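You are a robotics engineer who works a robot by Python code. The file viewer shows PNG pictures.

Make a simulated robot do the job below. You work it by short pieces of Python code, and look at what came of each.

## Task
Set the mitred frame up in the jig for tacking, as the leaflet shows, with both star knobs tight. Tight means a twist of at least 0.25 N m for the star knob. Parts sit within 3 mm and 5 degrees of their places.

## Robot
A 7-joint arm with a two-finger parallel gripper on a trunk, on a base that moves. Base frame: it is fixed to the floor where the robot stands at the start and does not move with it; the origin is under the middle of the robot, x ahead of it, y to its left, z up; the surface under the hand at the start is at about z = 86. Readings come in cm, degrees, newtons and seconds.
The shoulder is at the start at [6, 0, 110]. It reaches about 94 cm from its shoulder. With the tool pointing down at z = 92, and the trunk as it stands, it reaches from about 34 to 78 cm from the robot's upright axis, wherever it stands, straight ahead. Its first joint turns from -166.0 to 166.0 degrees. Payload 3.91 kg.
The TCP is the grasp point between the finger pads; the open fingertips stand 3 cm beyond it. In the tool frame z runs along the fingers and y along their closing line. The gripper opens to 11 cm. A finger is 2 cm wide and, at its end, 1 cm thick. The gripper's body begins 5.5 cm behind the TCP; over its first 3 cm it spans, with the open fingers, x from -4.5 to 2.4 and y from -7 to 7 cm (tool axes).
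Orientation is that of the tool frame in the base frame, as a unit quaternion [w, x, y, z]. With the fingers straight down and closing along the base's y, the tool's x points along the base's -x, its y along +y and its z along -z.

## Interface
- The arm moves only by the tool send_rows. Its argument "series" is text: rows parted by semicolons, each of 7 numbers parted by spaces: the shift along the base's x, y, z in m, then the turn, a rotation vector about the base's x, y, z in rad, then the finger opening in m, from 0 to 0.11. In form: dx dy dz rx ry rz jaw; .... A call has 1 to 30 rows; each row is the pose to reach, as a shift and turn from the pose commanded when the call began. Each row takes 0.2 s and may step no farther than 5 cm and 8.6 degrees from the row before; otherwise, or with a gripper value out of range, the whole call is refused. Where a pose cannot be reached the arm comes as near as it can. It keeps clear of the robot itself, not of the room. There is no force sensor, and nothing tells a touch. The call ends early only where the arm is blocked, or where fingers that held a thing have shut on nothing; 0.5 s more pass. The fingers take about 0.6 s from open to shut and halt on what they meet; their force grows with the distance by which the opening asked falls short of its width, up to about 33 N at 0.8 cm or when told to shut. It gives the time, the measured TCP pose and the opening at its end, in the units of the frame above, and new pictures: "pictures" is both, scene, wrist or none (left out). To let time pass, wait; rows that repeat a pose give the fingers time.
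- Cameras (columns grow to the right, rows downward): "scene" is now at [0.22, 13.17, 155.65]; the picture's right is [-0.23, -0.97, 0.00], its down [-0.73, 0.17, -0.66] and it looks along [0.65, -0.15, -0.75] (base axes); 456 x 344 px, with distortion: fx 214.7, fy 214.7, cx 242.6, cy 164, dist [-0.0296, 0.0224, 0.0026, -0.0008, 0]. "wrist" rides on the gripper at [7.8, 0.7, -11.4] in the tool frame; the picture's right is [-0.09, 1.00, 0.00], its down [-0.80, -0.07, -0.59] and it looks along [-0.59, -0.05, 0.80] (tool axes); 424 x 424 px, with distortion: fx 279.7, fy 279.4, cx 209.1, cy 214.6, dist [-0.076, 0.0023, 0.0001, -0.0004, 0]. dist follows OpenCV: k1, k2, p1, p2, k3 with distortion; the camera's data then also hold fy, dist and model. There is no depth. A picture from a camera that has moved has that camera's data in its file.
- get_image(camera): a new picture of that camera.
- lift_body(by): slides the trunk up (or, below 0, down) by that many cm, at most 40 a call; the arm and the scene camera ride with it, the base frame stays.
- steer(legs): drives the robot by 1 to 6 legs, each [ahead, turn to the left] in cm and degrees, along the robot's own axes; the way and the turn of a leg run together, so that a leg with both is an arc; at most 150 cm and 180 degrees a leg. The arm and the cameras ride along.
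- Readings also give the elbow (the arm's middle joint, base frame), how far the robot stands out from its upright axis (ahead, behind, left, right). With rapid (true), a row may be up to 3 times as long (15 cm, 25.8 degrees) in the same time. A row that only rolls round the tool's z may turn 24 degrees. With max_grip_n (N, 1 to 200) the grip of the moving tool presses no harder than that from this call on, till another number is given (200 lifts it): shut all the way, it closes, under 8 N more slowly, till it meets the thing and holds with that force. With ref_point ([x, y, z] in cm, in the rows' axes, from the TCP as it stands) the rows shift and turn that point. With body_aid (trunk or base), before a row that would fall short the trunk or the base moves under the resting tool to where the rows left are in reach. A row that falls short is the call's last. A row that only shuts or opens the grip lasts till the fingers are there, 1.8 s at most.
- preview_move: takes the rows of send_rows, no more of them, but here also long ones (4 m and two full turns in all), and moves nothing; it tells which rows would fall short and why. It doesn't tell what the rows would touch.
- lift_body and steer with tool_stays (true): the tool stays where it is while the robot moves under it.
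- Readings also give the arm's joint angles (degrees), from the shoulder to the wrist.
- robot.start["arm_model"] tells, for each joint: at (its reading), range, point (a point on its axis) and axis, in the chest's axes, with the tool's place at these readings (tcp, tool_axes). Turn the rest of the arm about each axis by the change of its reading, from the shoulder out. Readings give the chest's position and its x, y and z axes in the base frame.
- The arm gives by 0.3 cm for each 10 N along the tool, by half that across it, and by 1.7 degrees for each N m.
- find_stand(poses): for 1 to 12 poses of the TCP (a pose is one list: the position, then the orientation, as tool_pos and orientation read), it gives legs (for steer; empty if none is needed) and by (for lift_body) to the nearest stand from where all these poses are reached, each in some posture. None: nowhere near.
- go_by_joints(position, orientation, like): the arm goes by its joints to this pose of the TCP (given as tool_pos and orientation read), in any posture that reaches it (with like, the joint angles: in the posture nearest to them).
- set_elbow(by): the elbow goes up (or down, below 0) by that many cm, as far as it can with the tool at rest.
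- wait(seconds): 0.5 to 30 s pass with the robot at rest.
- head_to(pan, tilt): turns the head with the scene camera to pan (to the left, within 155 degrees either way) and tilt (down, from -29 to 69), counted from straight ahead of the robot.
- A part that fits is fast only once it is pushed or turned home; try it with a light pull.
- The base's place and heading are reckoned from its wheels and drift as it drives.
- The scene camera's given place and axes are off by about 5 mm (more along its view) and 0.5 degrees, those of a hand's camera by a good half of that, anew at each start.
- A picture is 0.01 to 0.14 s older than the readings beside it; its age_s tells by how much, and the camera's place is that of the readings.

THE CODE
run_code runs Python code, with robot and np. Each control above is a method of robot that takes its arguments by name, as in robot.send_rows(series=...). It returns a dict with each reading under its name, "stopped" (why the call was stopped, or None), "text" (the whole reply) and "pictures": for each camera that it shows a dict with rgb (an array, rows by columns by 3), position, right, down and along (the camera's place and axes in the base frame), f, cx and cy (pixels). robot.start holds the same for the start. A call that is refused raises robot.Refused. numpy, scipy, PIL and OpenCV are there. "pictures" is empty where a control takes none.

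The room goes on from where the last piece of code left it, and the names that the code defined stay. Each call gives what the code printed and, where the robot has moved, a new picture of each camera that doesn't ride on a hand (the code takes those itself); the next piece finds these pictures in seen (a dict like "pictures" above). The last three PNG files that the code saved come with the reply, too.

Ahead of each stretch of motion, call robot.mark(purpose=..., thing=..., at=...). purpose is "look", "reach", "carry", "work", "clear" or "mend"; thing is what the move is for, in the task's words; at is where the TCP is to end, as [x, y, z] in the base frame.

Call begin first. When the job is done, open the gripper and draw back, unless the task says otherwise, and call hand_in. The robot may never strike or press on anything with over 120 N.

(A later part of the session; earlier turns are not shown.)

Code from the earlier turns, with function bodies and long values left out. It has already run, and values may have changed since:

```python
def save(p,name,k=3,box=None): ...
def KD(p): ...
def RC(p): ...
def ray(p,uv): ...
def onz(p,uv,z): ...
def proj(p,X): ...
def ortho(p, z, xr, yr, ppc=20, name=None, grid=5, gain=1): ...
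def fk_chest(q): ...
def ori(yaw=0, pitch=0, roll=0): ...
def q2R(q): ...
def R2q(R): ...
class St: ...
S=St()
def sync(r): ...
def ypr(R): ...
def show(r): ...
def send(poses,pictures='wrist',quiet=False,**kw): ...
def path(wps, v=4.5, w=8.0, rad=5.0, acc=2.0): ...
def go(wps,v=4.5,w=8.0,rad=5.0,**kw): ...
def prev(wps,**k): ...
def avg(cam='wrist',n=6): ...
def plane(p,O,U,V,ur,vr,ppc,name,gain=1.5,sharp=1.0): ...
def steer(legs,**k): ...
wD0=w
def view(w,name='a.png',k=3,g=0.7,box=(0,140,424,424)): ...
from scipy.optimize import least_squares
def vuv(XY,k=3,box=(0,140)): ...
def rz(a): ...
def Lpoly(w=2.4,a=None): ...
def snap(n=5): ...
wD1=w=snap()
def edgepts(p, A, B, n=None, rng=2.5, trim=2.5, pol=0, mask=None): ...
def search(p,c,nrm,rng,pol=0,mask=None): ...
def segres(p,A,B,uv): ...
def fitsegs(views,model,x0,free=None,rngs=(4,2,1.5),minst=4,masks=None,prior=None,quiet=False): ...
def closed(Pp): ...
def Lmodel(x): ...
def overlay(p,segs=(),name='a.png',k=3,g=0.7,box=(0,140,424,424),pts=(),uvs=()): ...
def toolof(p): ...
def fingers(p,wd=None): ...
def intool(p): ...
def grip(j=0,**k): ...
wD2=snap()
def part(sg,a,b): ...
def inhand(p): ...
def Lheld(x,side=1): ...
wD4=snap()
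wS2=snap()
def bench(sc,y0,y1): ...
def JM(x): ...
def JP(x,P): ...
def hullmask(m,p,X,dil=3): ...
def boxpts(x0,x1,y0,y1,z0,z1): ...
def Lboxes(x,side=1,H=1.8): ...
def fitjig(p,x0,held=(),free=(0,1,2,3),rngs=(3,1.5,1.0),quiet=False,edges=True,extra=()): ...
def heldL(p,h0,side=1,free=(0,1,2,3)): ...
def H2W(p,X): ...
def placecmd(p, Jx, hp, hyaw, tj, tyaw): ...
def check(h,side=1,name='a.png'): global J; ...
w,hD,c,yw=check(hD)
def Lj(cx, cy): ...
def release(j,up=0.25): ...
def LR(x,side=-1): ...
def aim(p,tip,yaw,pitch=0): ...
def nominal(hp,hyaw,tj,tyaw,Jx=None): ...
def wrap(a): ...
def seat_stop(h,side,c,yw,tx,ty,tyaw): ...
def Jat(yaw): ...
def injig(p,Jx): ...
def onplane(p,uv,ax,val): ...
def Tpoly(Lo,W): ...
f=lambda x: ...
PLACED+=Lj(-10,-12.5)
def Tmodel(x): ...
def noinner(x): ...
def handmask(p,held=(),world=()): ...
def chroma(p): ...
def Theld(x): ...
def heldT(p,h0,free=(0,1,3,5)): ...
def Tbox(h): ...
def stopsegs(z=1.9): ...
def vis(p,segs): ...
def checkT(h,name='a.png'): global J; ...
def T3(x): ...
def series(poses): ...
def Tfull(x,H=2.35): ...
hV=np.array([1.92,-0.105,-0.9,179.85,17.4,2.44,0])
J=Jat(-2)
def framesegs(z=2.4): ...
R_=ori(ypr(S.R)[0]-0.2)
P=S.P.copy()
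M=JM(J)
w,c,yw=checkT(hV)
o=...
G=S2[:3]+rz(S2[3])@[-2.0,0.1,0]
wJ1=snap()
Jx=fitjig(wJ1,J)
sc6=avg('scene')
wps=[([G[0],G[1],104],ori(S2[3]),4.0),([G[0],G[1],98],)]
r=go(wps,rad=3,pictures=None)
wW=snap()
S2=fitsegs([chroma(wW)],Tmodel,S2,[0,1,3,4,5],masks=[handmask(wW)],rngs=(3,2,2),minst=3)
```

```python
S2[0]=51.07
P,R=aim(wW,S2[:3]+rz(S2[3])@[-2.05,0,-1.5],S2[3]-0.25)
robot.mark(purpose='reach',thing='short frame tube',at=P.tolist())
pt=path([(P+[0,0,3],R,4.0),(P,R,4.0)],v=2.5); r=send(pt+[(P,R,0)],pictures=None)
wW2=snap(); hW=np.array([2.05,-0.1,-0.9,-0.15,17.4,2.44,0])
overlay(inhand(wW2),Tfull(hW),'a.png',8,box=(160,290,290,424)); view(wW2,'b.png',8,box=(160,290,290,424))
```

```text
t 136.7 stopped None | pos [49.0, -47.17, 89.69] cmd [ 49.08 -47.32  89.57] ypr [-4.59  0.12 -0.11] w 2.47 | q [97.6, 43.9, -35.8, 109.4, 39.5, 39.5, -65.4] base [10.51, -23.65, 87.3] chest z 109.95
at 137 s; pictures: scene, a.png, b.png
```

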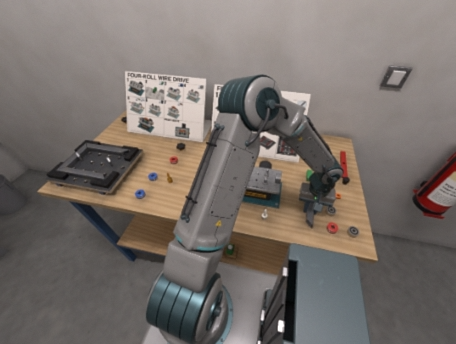

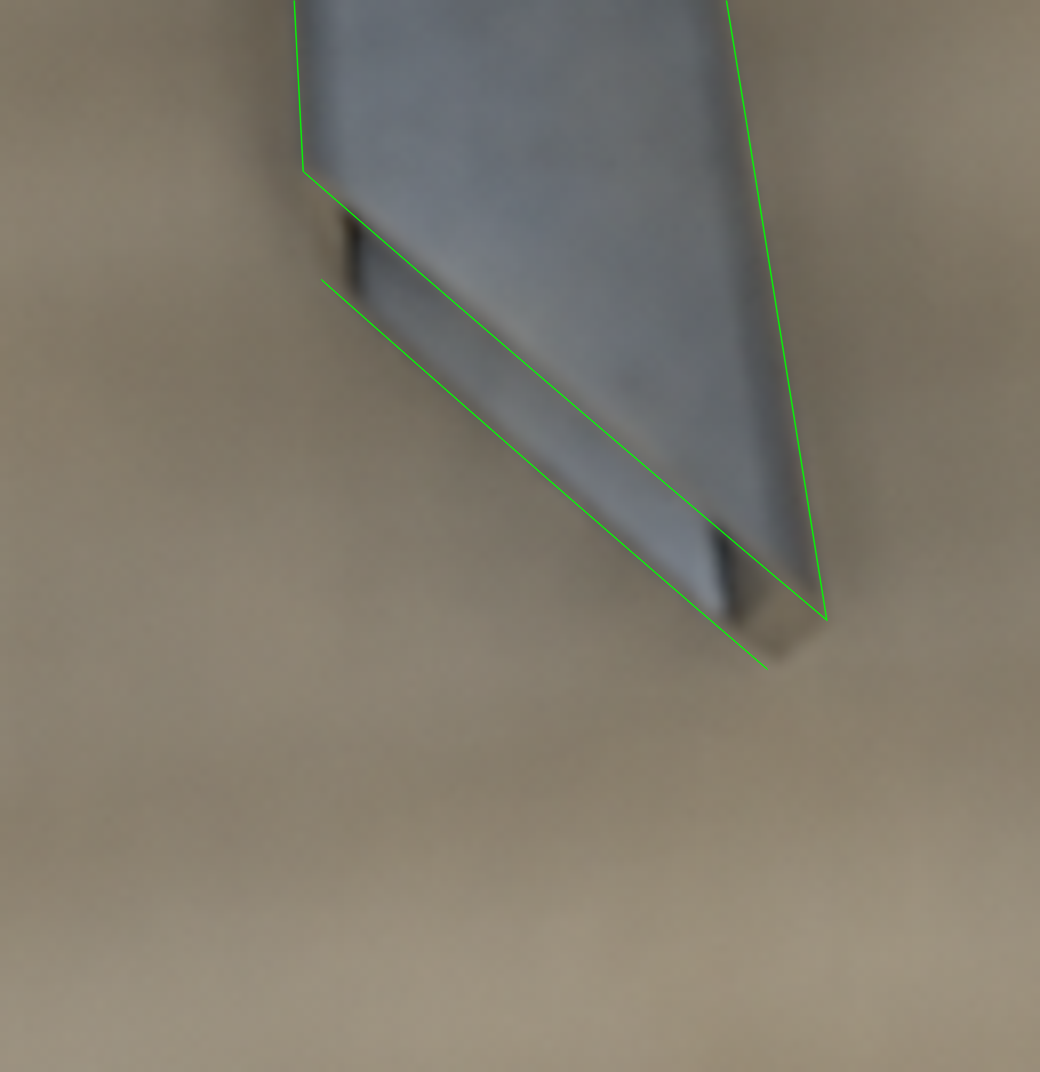

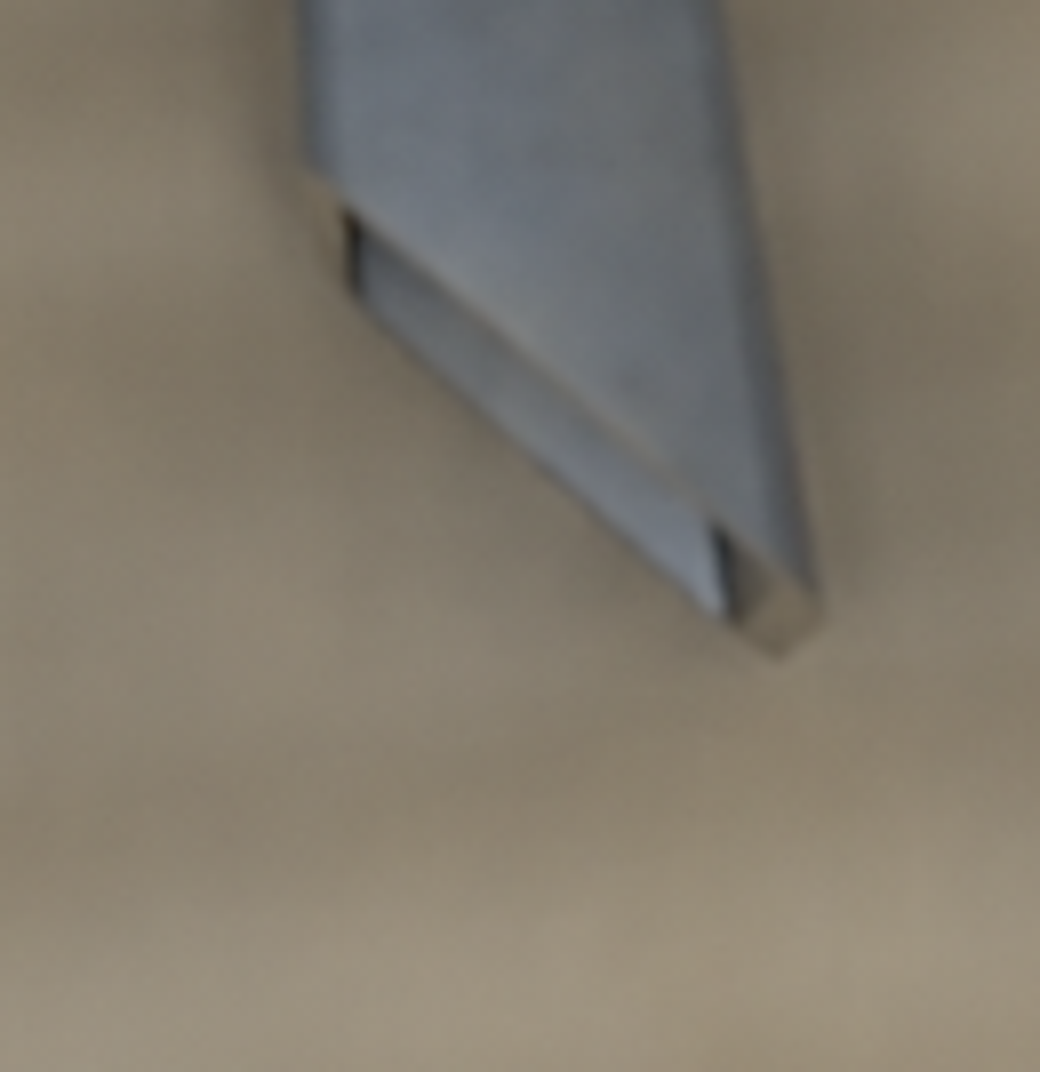

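```python
hW[0]=2.09; OFF=np.zeros(3)
J=Jat(-2); P,R=nominal(hW[:3],hW[3]+0.1,[0,-10.3,9.3],0,J); print(P,ypr(R))
robot.mark(purpose='carry',thing='short frame tube',at=(P-[0,-0.3,7]).tolist())
wps=[([S.P[0],S.P[1],104],None,0),([P[0]-1,P[1]-10,104],R),(P,R)]
assert 'every row' in prev(wps,rad=4)['text']
r=go(wps,rad=4,pictures=None)
w=snap(); J=fitjig(w,J,Tbox(hW),free=(0,1),rngs=(10,6,3))
w,c,yw=checkT(hW); print(r['elbow'])
```

```text
[52.91 33.7  99.92] [-2.15 -0.    0.  ]
23 every row is in reach
t 141.9 stopped None | pos [52.82, 33.78, 99.98] cmd [52.91 33.7  99.92] ypr [-2.41 -0.23 -0.  ] w 2.47 | q [21.4, 57.2, -34.4, 58.1, 29.9, 72.5, 38.2] base [10.51, -23.65, 87.3] chest z 110.01
jig [55.827, 43.659, 89.72, -2.2, 0.0, 0.0, 0.775] holes 10 n 199 med 0.285
jig [55.816, 43.639, 89.754, -2.183, 0.0, 0.0, 0.775] holes 10 n 185 med 0.242
tube in jig [-0.481, -10.111, 9.339] yaw -0.31 tool ypr [-2.34 -0.22 -0.07]
[26.15, 12.0, 127.76]
at 142 s; pictures: scene, a.png
```

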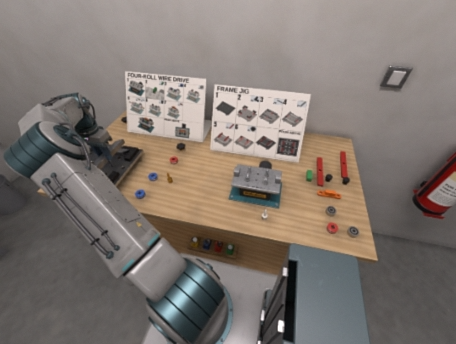

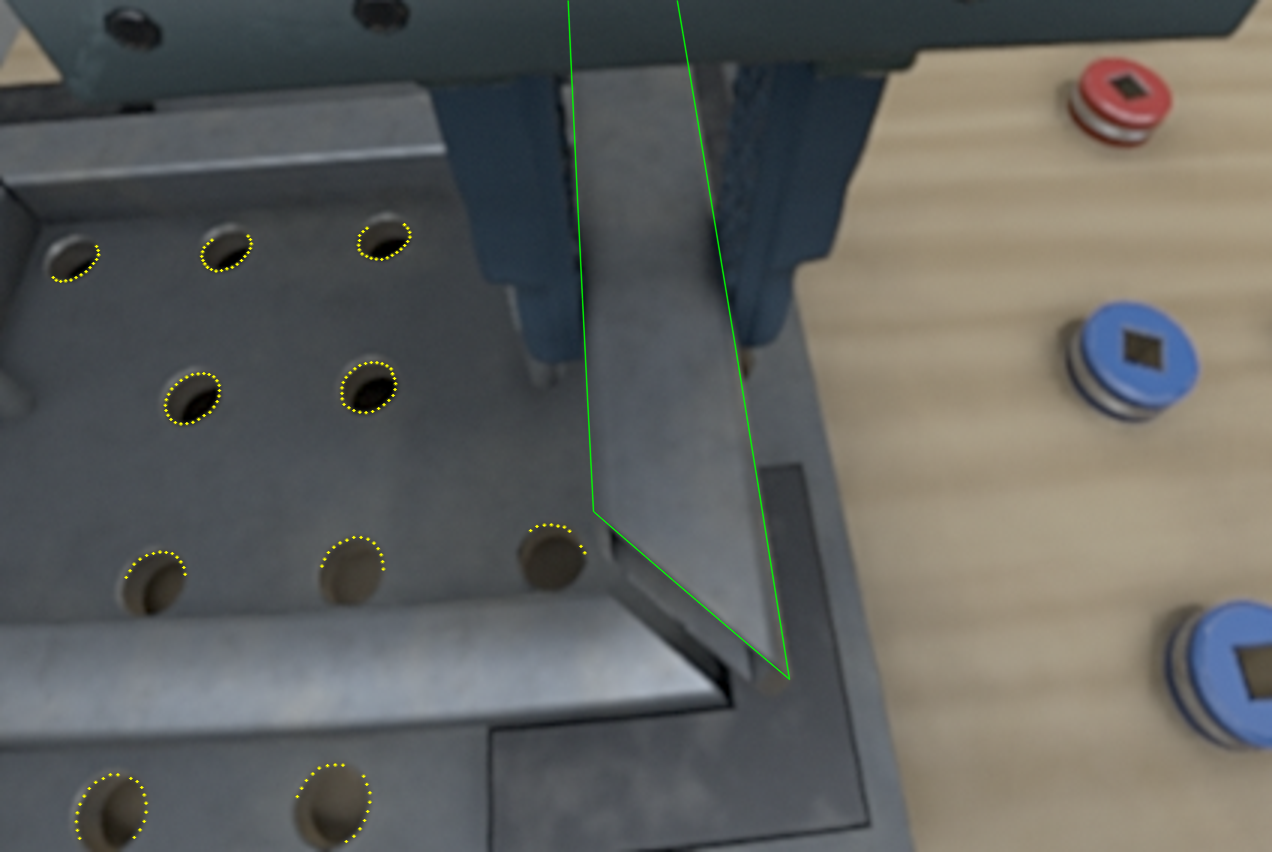

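```python
sc7=avg('scene')
q=injig(w,J); fitsegs([q],lambda x:[Tmodel(x)[1]],[-7.53,0,2.45,-90,22.35,2.44],[1],rngs=(4,2))
r=go([(S.P+JM(J)@[0.43,-0.17,-1.5],ori(ypr(S.R)[0]+0.15),0),(S.P+JM(J)@[0.43,-0.17,-4.1],None,0)],v=2,pictures=None)
w,c,yw=checkT(hW); view(w,'c.png',6,box=(120,280,320,424))
```

```text
fit [-7.53, 0.059, 2.45, -90.0, 22.35, 2.44] n 36 med 0.097 rms 0.172
t 143.3 stopped None | pos [53.28, 33.64, 95.98] cmd [53.33 33.52 95.82] ypr [-2.41 -0.11 -0.  ] w 2.47 | q [22.0, 59.8, -33.2, 59.8, 30.7, 68.3, 37.2] base [10.51, -23.65, 87.3] chest z 110.01
jig [55.763, 43.829, 89.715, -2.253, 0.0, 0.0, 0.775] holes 8 n 145 med 0.129
tube in jig [-0.074, -10.311, 5.248] yaw -0.20 tool ypr [-2.3  -0.16 -0.03]
at 143 s; pictures: scene, a.png, c.png
```

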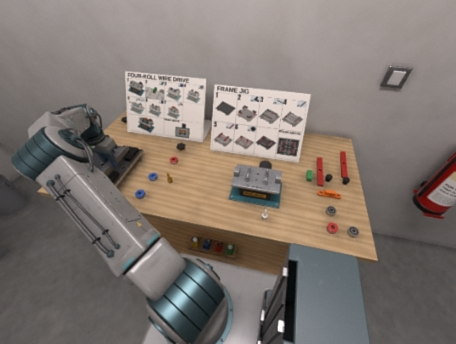

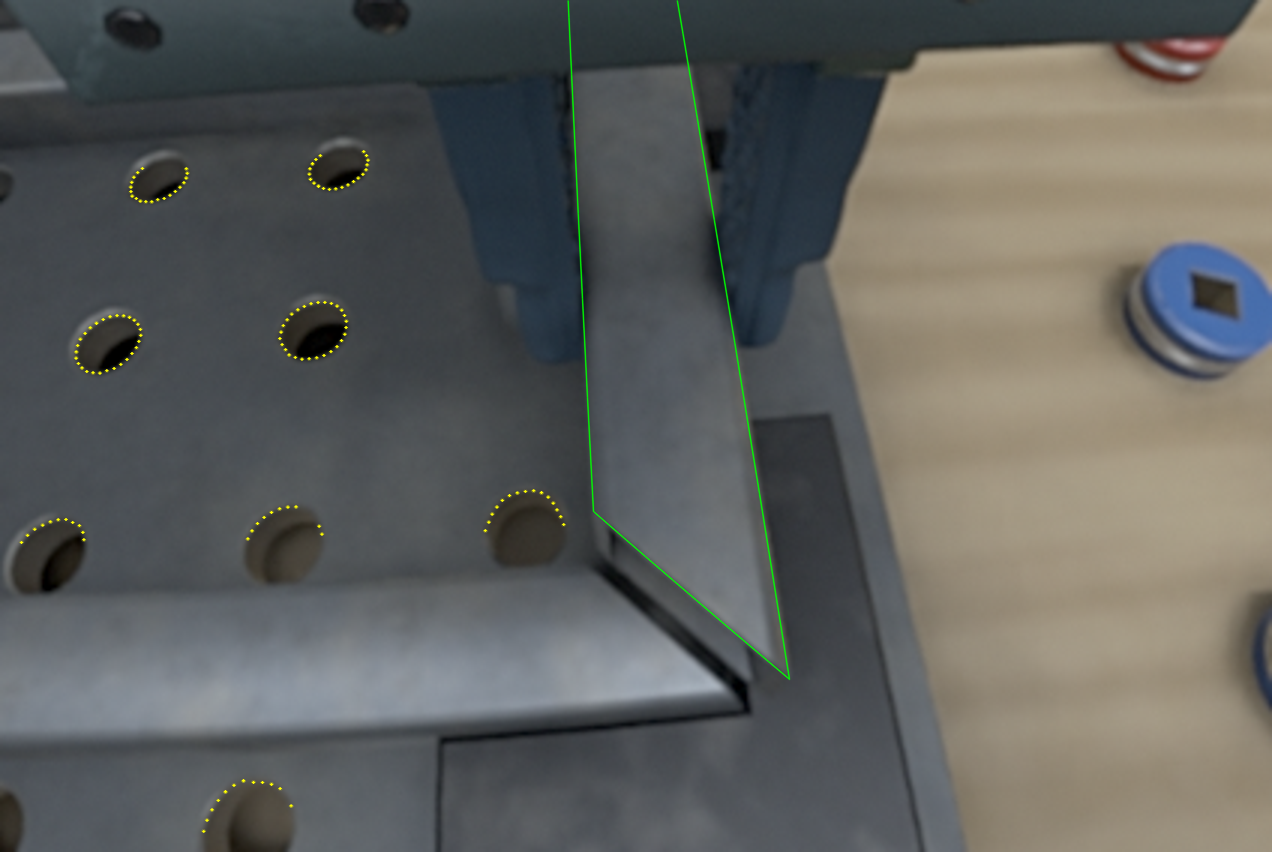

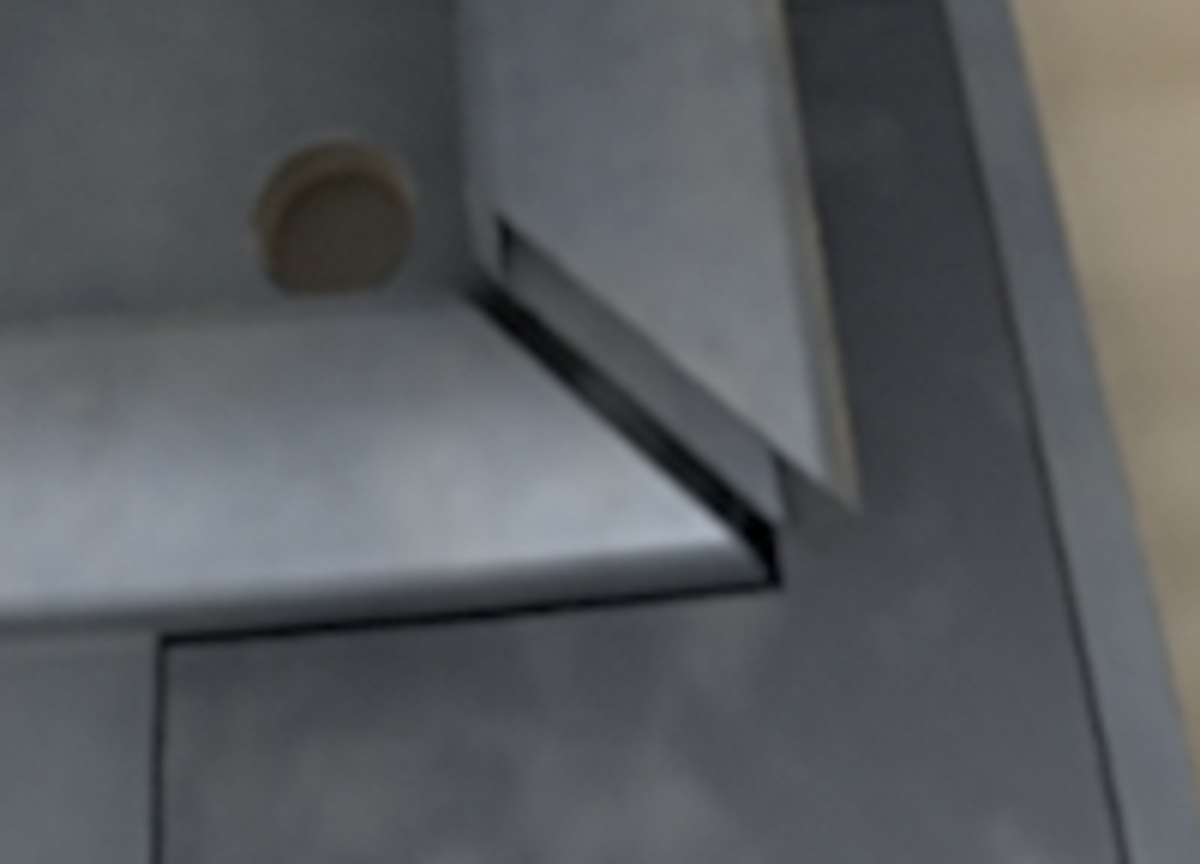

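```python
q=injig(w,J); print(onz(q,vuv([(750,712),(440,740),(831,414)]),1.9))
P=S.P.copy(); M=JM(J); R_=ori(ypr(S.R)[0]+0.05)
send([(P+M@d,R_,0) for d in([0.02,0,-0.25],[0.03,0,-0.58],[0.03,0.06,-0.74],[0.03,0.22,-0.76],[0.03,0.35,-0.76])],pictures=None)
w,c,yw=checkT(hW); view(w,'c.png',6,box=(120,280,320,424))
```

```text
[[ -8.89 -11.33   1.9 ]
 [ -8.88  -6.27   1.9 ]
 [ -3.87 -13.75   1.9 ]]
t 144.6 stopped None | pos [53.43, 34.01, 95.11] cmd [53.38 33.87 95.06] ypr [-1.72 -0.23 -0.12] w 2.47 | q [22.3, 60.9, -32.8, 58.8, 30.7, 68.2, 37.0] base [10.51, -23.65, 87.3] chest z 110.01
jig [55.84, 43.693, 89.692, -2.396, 0.0, 0.0, 0.775] holes 7 n 132 med 0.177
tube in jig [0.002, -9.998, 4.48] yaw 0.32 tool ypr [-1.93 -0.29 -0.07]
at 145 s; pictures: scene, a.png, c.png
```

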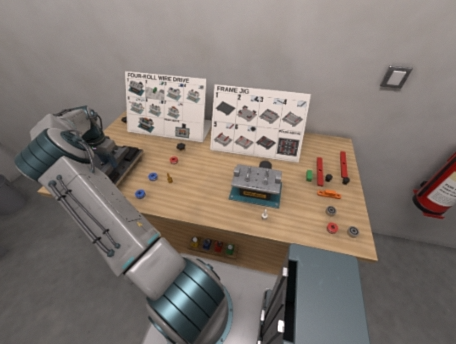

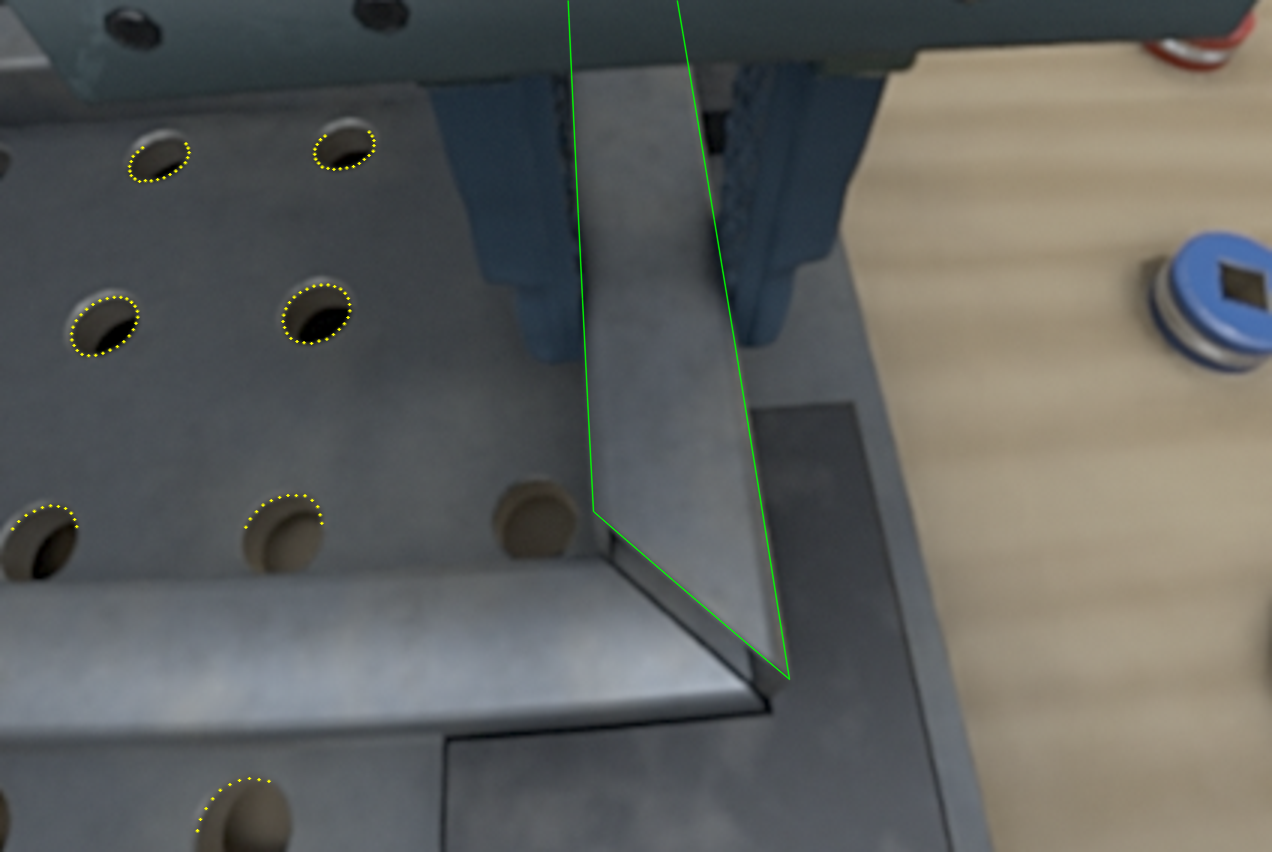

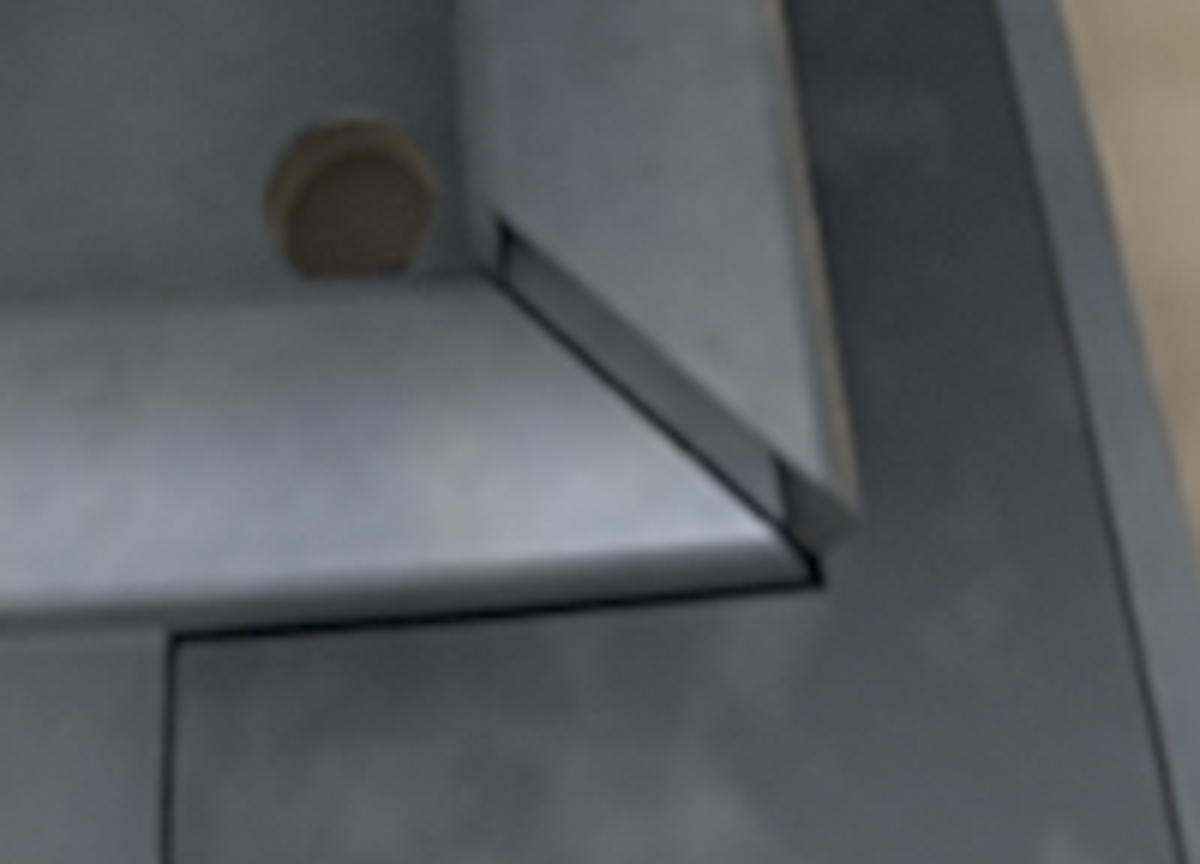

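```python
P=S.P.copy(); M=JM(J); R_=ori(ypr(S.R)[0]-0.2)
send([(P+M@[-0.02,0.05,-d],R_,0) for d in(0.05,0.25,0.55,0.85)],pictures=None)
w,c,yw=checkT(hW); view(w,'c.png',6,box=(120,280,320,424))
```

```text
t 145.8 stopped None | pos [53.16, 34.09, 94.13] cmd [53.36 33.92 94.21] ypr [-2.41 -0.23 -0.12] w 2.47 | q [22.3, 61.6, -32.6, 58.9, 31.0, 67.4, 37.4] base [10.51, -23.65, 87.3] chest z 110.01
jig [55.893, 43.595, 89.759, -2.361, 0.0, 0.0, 0.775] holes 7 n 124 med 0.203
tube in jig [-0.065, -9.899, 3.602] yaw -0.19 tool ypr [-2.4 -0.3 -0.2]
at 146 s; pictures: scene, a.png, c.png
```

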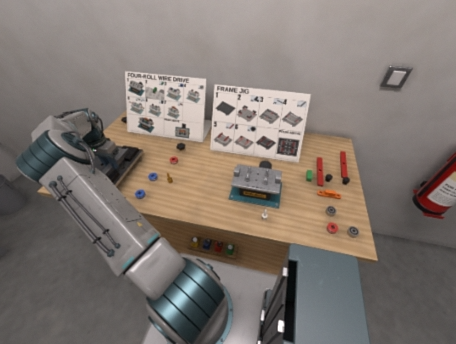

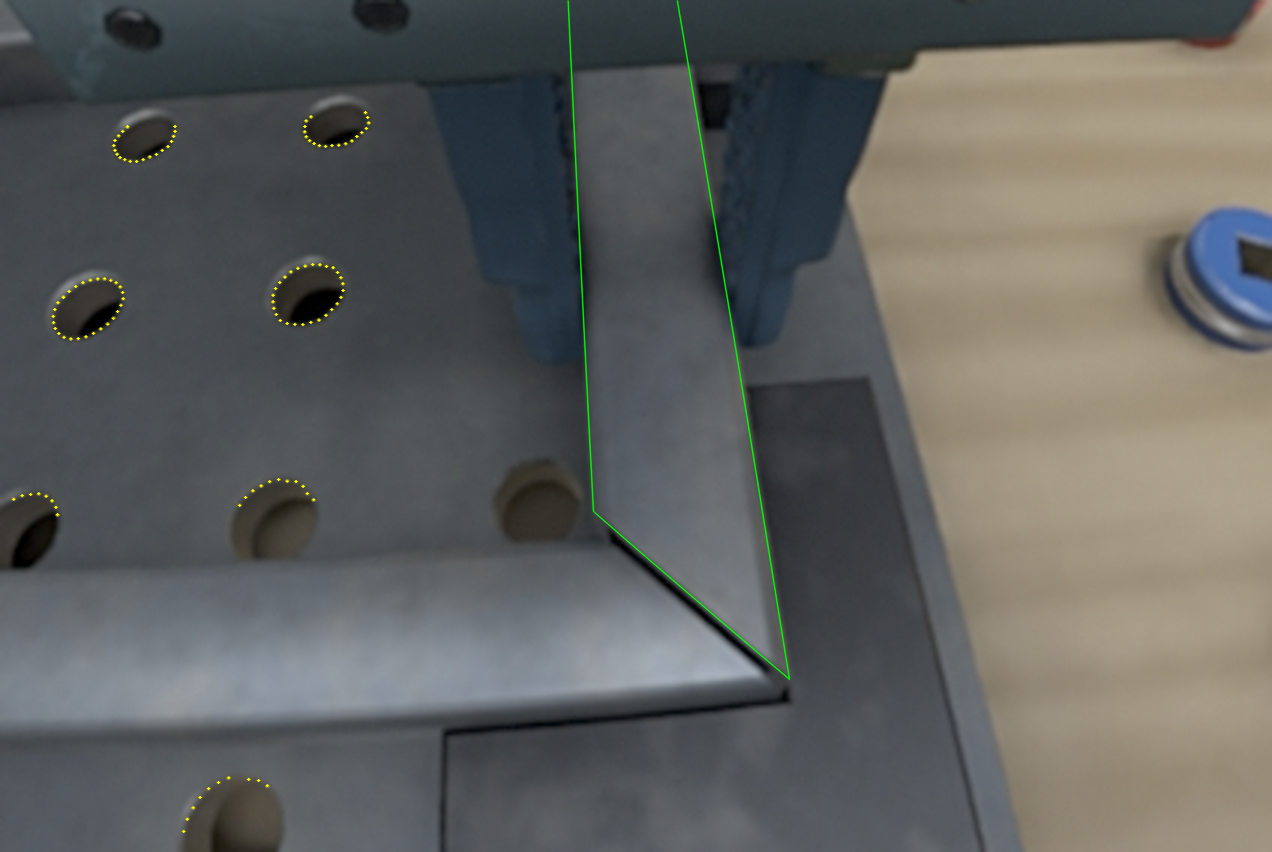

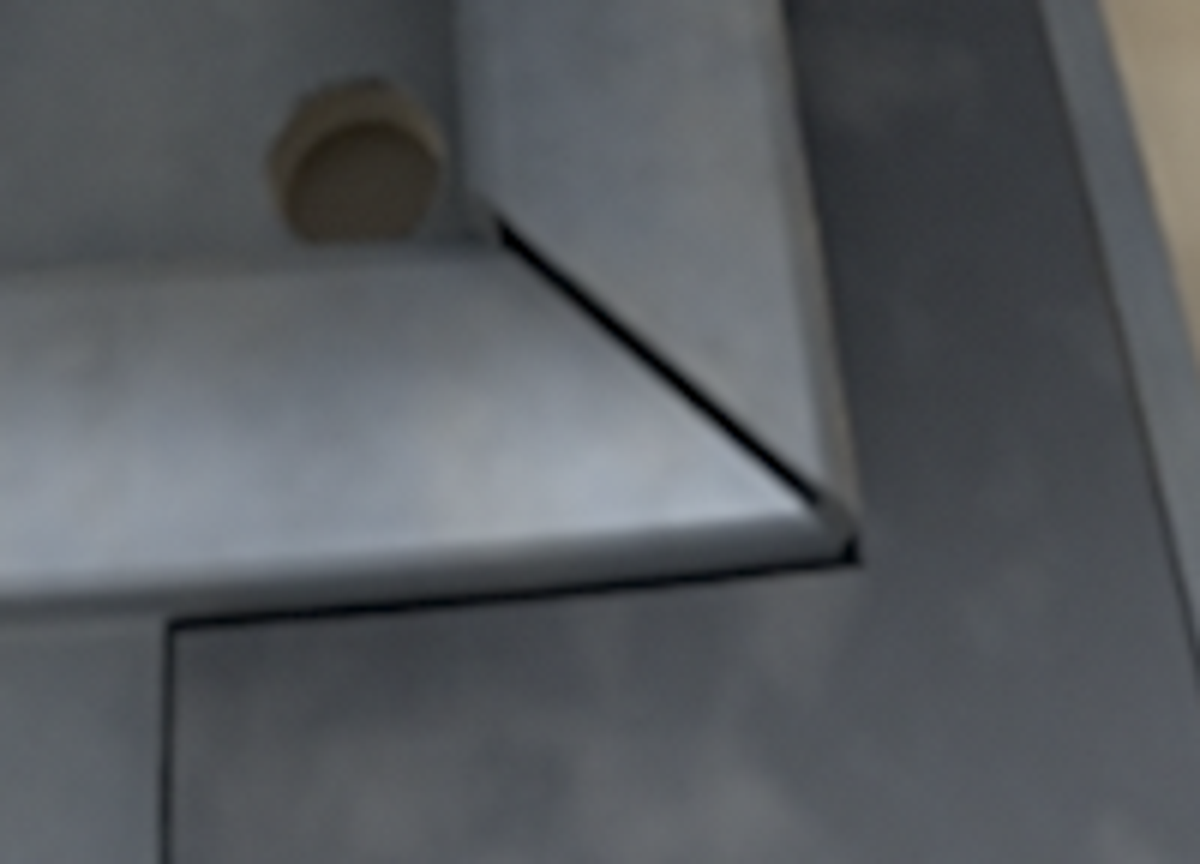

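```python
P=S.P.copy(); M=JM(J)
send([(P+M@[0.02,-a,-d],S.R,0) for a,d in((0.03,0.2),(0.06,0.55),(0.07,0.9),(0.07,1.2),(0.07,1.42))],pictures=None)
w,c,yw=checkT(hW)
def rect(x): return closed(np.array([[-1,-1,0],[1,-1,0],[1,1,0],[-1,1,0]])*[x[4]/2,x[5]/2,0]@rz(x[3]).T+x[:3])
def red(p):
    q=dict(p); c=p['f32'][...,0]-1.1*p['f32'][...,1]; q['f32']=np.dstack([c,c,c]); return q
def rects(x): m=rect(x); return [part(m[0],.04,.96),part(m[1],.2,.8),part(m[2],.04,.96),part(m[3],.2,.8)]
for p,x0 in((wD0,[71.2,-52.4,87.3,-2.5,17,2.3]),(wD0,[77.5,-63.5,87.3,-5,17,2.3]),(wD4,[71.3,-52.4,87.3,-2.5,17,2.3])):
    fitsegs([red(p)],rects,x0,[0,1,3,4,5],rngs=(3,2),masks=[handmask(dict(p,width=p.get('width',7.15)),Lboxes(hD) if p is wD4 else ())])
fitsegs([red(sc7)],rects,[71.0,-52.4,86.7,-2.5,17,2.6],[0,1,3,5],rngs=(3,2))
view(wD2,'b.png',8,box=(290,160,424,300))
```

```text
t 147.1 stopped None | pos [53.3, 33.94, 93.1] cmd [53.38 33.85 92.79] ypr [-2.29  0.11  0.12] w 2.47 | q [22.3, 62.2, -32.3, 59.6, 31.2, 65.8, 37.2] base [10.51, -23.65, 87.3] chest z 110.11
jig [55.734, 43.644, 89.726, -2.357, 0.0, 0.0, 0.775] holes 7 n 115 med 0.202
tube in jig [0.025, -9.974, 2.415] yaw -0.16 tool ypr [-2.37  0.01  0.03]
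fit [70.709, -52.363, 87.3, -2.378, 17.829, 2.405] n 190 med 0.08 rms 0.115
fit [77.577, -63.379, 87.3, -5.653, 16.813, 2.508] n 167 med 0.096 rms 0.138
fit [80.81, -52.808, 87.3, -2.418, 35.832, 2.416] n 107 med 0.088 rms 0.101
fit [71.87, -52.339, 86.7, -3.013, 17.0, 2.371] n 27 med 0.074 rms 0.166
at 147 s; pictures: scene, a.png, b.png
```

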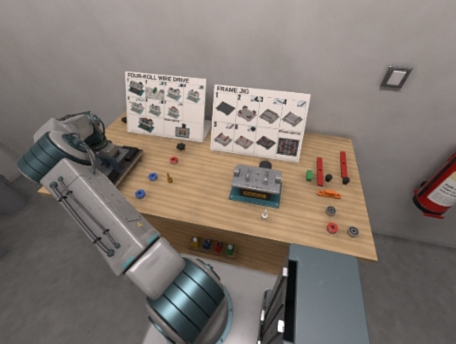

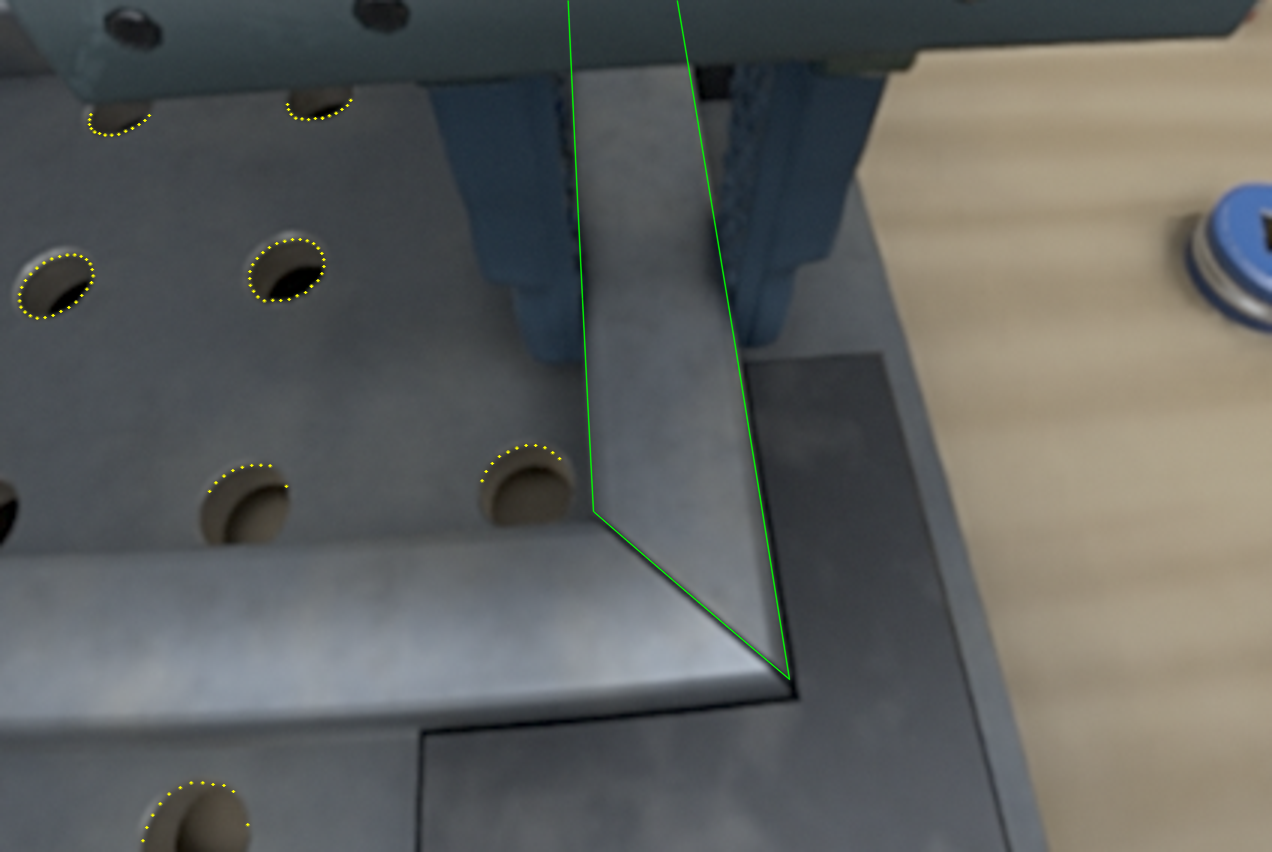

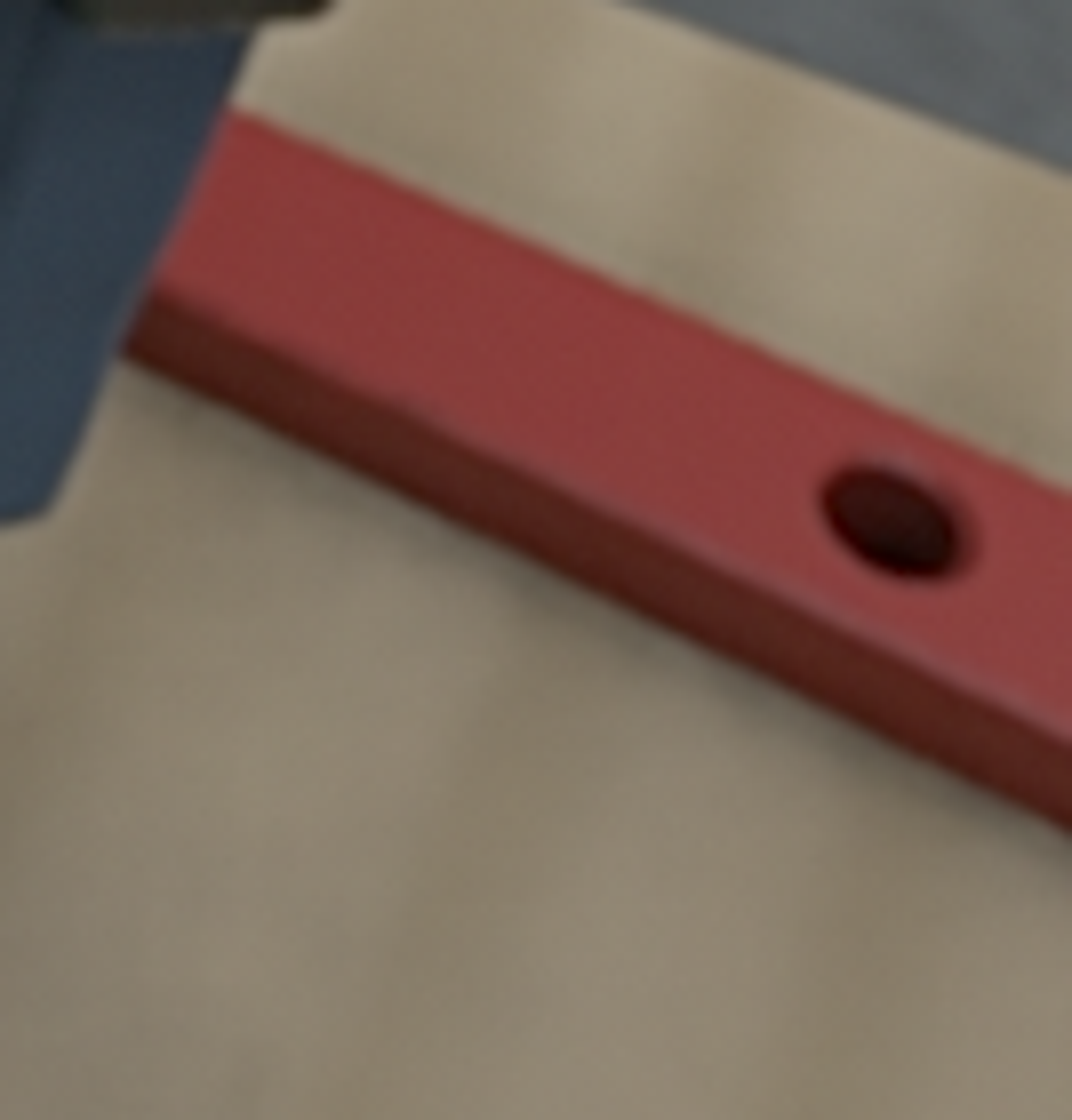

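```python
def tri(obs,x0):
    o=least_squares(lambda x:np.concatenate([proj(p,x)-uv for p,uv in obs]),x0); print('tri',o.x,np.abs(o.fun).max().round(2)); return o.x
H2=tri([(wD0,vuv([(636,396)])[0]),(wD1,vuv([(1083,398)])[0]),(wD2,vuv([(1205,254)])[0]),(wD4,vuv([(818,333)])[0])],[77,-63,87])
a=onz(wD2,vuv([(600,505)],8,(290,160)),H2[2]); n_=rz(-5.6)@[0,1,0]; d=ray(wD2,vuv([(580,580)],8,(290,160)))[0]; o_=wD2['position']; print('top edge',a,'bottom edge',o_+d*((a-o_)@n_)/(d@n_))
JB=np.array([55.81,43.68,89.73,-2.3,0,0,0.775])
robot.mark(purpose='clear',thing='short frame tube',at=[S.P[0],S.P[1],102])
release(3.7,0.2); PLACED.append(boxpts(-8.75,8.75,-11.25,-8.75,0,2.6))
B1=np.array([70.95,-52.6,87.5,-2.6,16.6,2.3]); G=B1[:3]+rz(B1[3])@[-1.0,0.1,0]
robot.mark(purpose='reach',thing='clamp bar',at=[G[0],G[1],89.1])
wps=[([S.P[0],S.P[1],102.5],None,None),([G[0]-2,G[1]+5,103],ori(B1[3]),3.7),([G[0],G[1],97],)]
assert 'every row' in prev(wps,rad=3.5)['text']
r=go(wps,rad=3.5,pictures=None)
wX=snap()
B1=fitsegs([red(wX)],rects,B1,[0,1,3],masks=[handmask(wX)],rngs=(12,8,4),minst=3)
B1=fitsegs([red(wX)],rects,B1,[0,1,3,4,5],masks=[handmask(wX)],rngs=(4,2,2),minst=3)
overlay(wX,rect(B1),pts=[B1[:3]]); print(r['elbow'])
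```

```text
tri [ 77.55 -63.31  87.51] 1.27
top edge [ 79.66 -62.31  87.51] bottom edge [ 79.43 -62.29  86.61]
t 147.7 stopped None | pos [53.35, 33.95, 92.93] cmd [53.38 33.85 92.99] ypr [-2.29  0.11  0.  ] w 3.66 | q [22.3, 62.4, -32.3, 59.5, 31.2, 65.8, 37.2] base [10.51, -23.65, 87.3] chest z 110.09
24 every row is in reach
t 153.6 stopped None | pos [69.8, -52.28, 97.16] cmd [ 69.96 -52.45  97.  ] ypr [-2.75 -0.11 -0.  ] w 3.66 | q [103.7, 63.3, -35.9, 51.0, 33.0, 73.9, -41.8] base [10.51, -23.65, 87.3] chest z 110.06
fit [70.772, -52.741, 87.5, -2.824, 16.6, 2.3] n 269 med 0.47 rms 0.545
fit [70.865, -52.746, 87.5, -2.858, 16.804, 2.374] n 271 med 0.098 rms 0.176
[43.8, -29.79, 124.4]
at 154 s; pictures: scene, a.png
```

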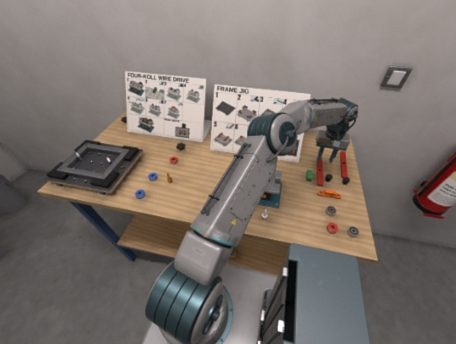

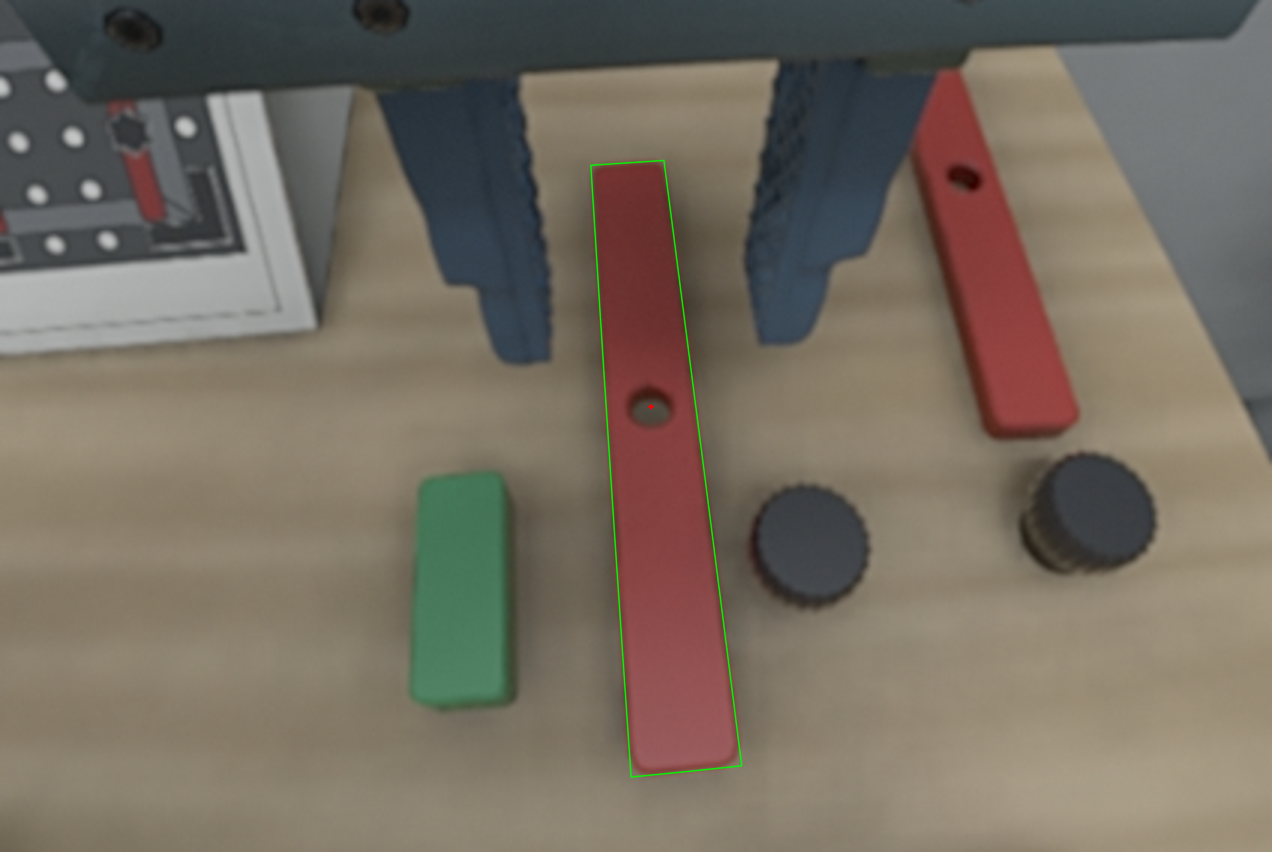

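```python
print(onz(wX,vuv([(510,480),(808,485)]),88.7))
P,R=aim(wX,B1[:3]+rz(B1[3])@[-1.0,0,-0.82],B1[3]+0.05)
robot.mark(purpose='reach',thing='clamp bar',at=P.tolist())
r=go([(P+[0,0,4],R,3.7),(P,R,3.7)],v=2.5,pictures=None)
wX1=snap()
def barsegs(x):
    m=rect(x); return [part(m[0],.08,.42),part(m[2],.58,.92)]
def fitcirc(p,x0,rngs=(3,1.5,1),pol=0,free=(0,1,3),arc=(0,360),mask=None,minst=3,quiet=False):
    x=np.array(x0,float); free=list(free); th=np.radians(np.arange(arc[0],arc[1],9)); cir=np.c_[np.cos(th),np.sin(th),0*th]; tan=np.c_[-np.sin(th),np.cos(th),0*th]
    for rg in rngs:
        c=proj(p,x[:3]+x[3]*cir); t=proj(p,x[:3]+x[3]*cir+1e-3*tan)-c; n=np.c_[t[:,1],-t[:,0]]; n/=np.linalg.norm(n,axis=1)[:,None]
        n*=np.sign(((c-proj(p,x[:3]))*n).sum(1))[:,None]
        uv,st=search(p,c,n,rg,pol,mask); uv=uv[st>minst]
        def f(z):
            y=x.copy(); y[free]=z; return (np.linalg.norm(onz(p,uv,y[2])[:,:2]-y[:2],axis=1)-y[3])*18
        o=least_squares(f,x[free],loss='soft_l1',f_scale=0.3); x[free]=o.x
    if not quiet: print('circ',x.round(3).tolist(),'n',len(uv),'med',np.median(np.abs(o.fun)).round(3))
    fitcirc.uv=uv; return x
hb=fitsegs([red(inhand(wX1))],barsegs,[1,-0.1,-1.6,0,16.8,2.37],[1,3,5],masks=[handmask(wX1)],rngs=(5,2,2))
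hh=fitcirc(red(inhand(wX1)),[1,hb[1],-1.6,0.58],rngs=(5,3,2),pol=1)
overlay(inhand(wX1),rect(hb),uvs=fitcirc.uv)
```

```text
[[ 68.94 -49.08  88.7 ]
 [ 67.86 -56.1   88.7 ]]
t 155.0 stopped None | pos [69.92, -52.69, 89.02] cmd [ 69.98 -52.61  88.97] ypr [-2.75 -0.11 -0.  ] w 3.66 | q [104.4, 69.2, -33.6, 52.3, 34.2, 66.7, -42.6] base [10.51, -23.65, 87.3] chest z 110.06
fit [1.0, -0.04, -1.6, -0.107, 16.8, 2.392] n 155 med 0.098 rms 0.202
circ [1.086, -0.043, -1.6, 0.562] n 39 med 0.373
at 155 s; pictures: scene, a.png
```

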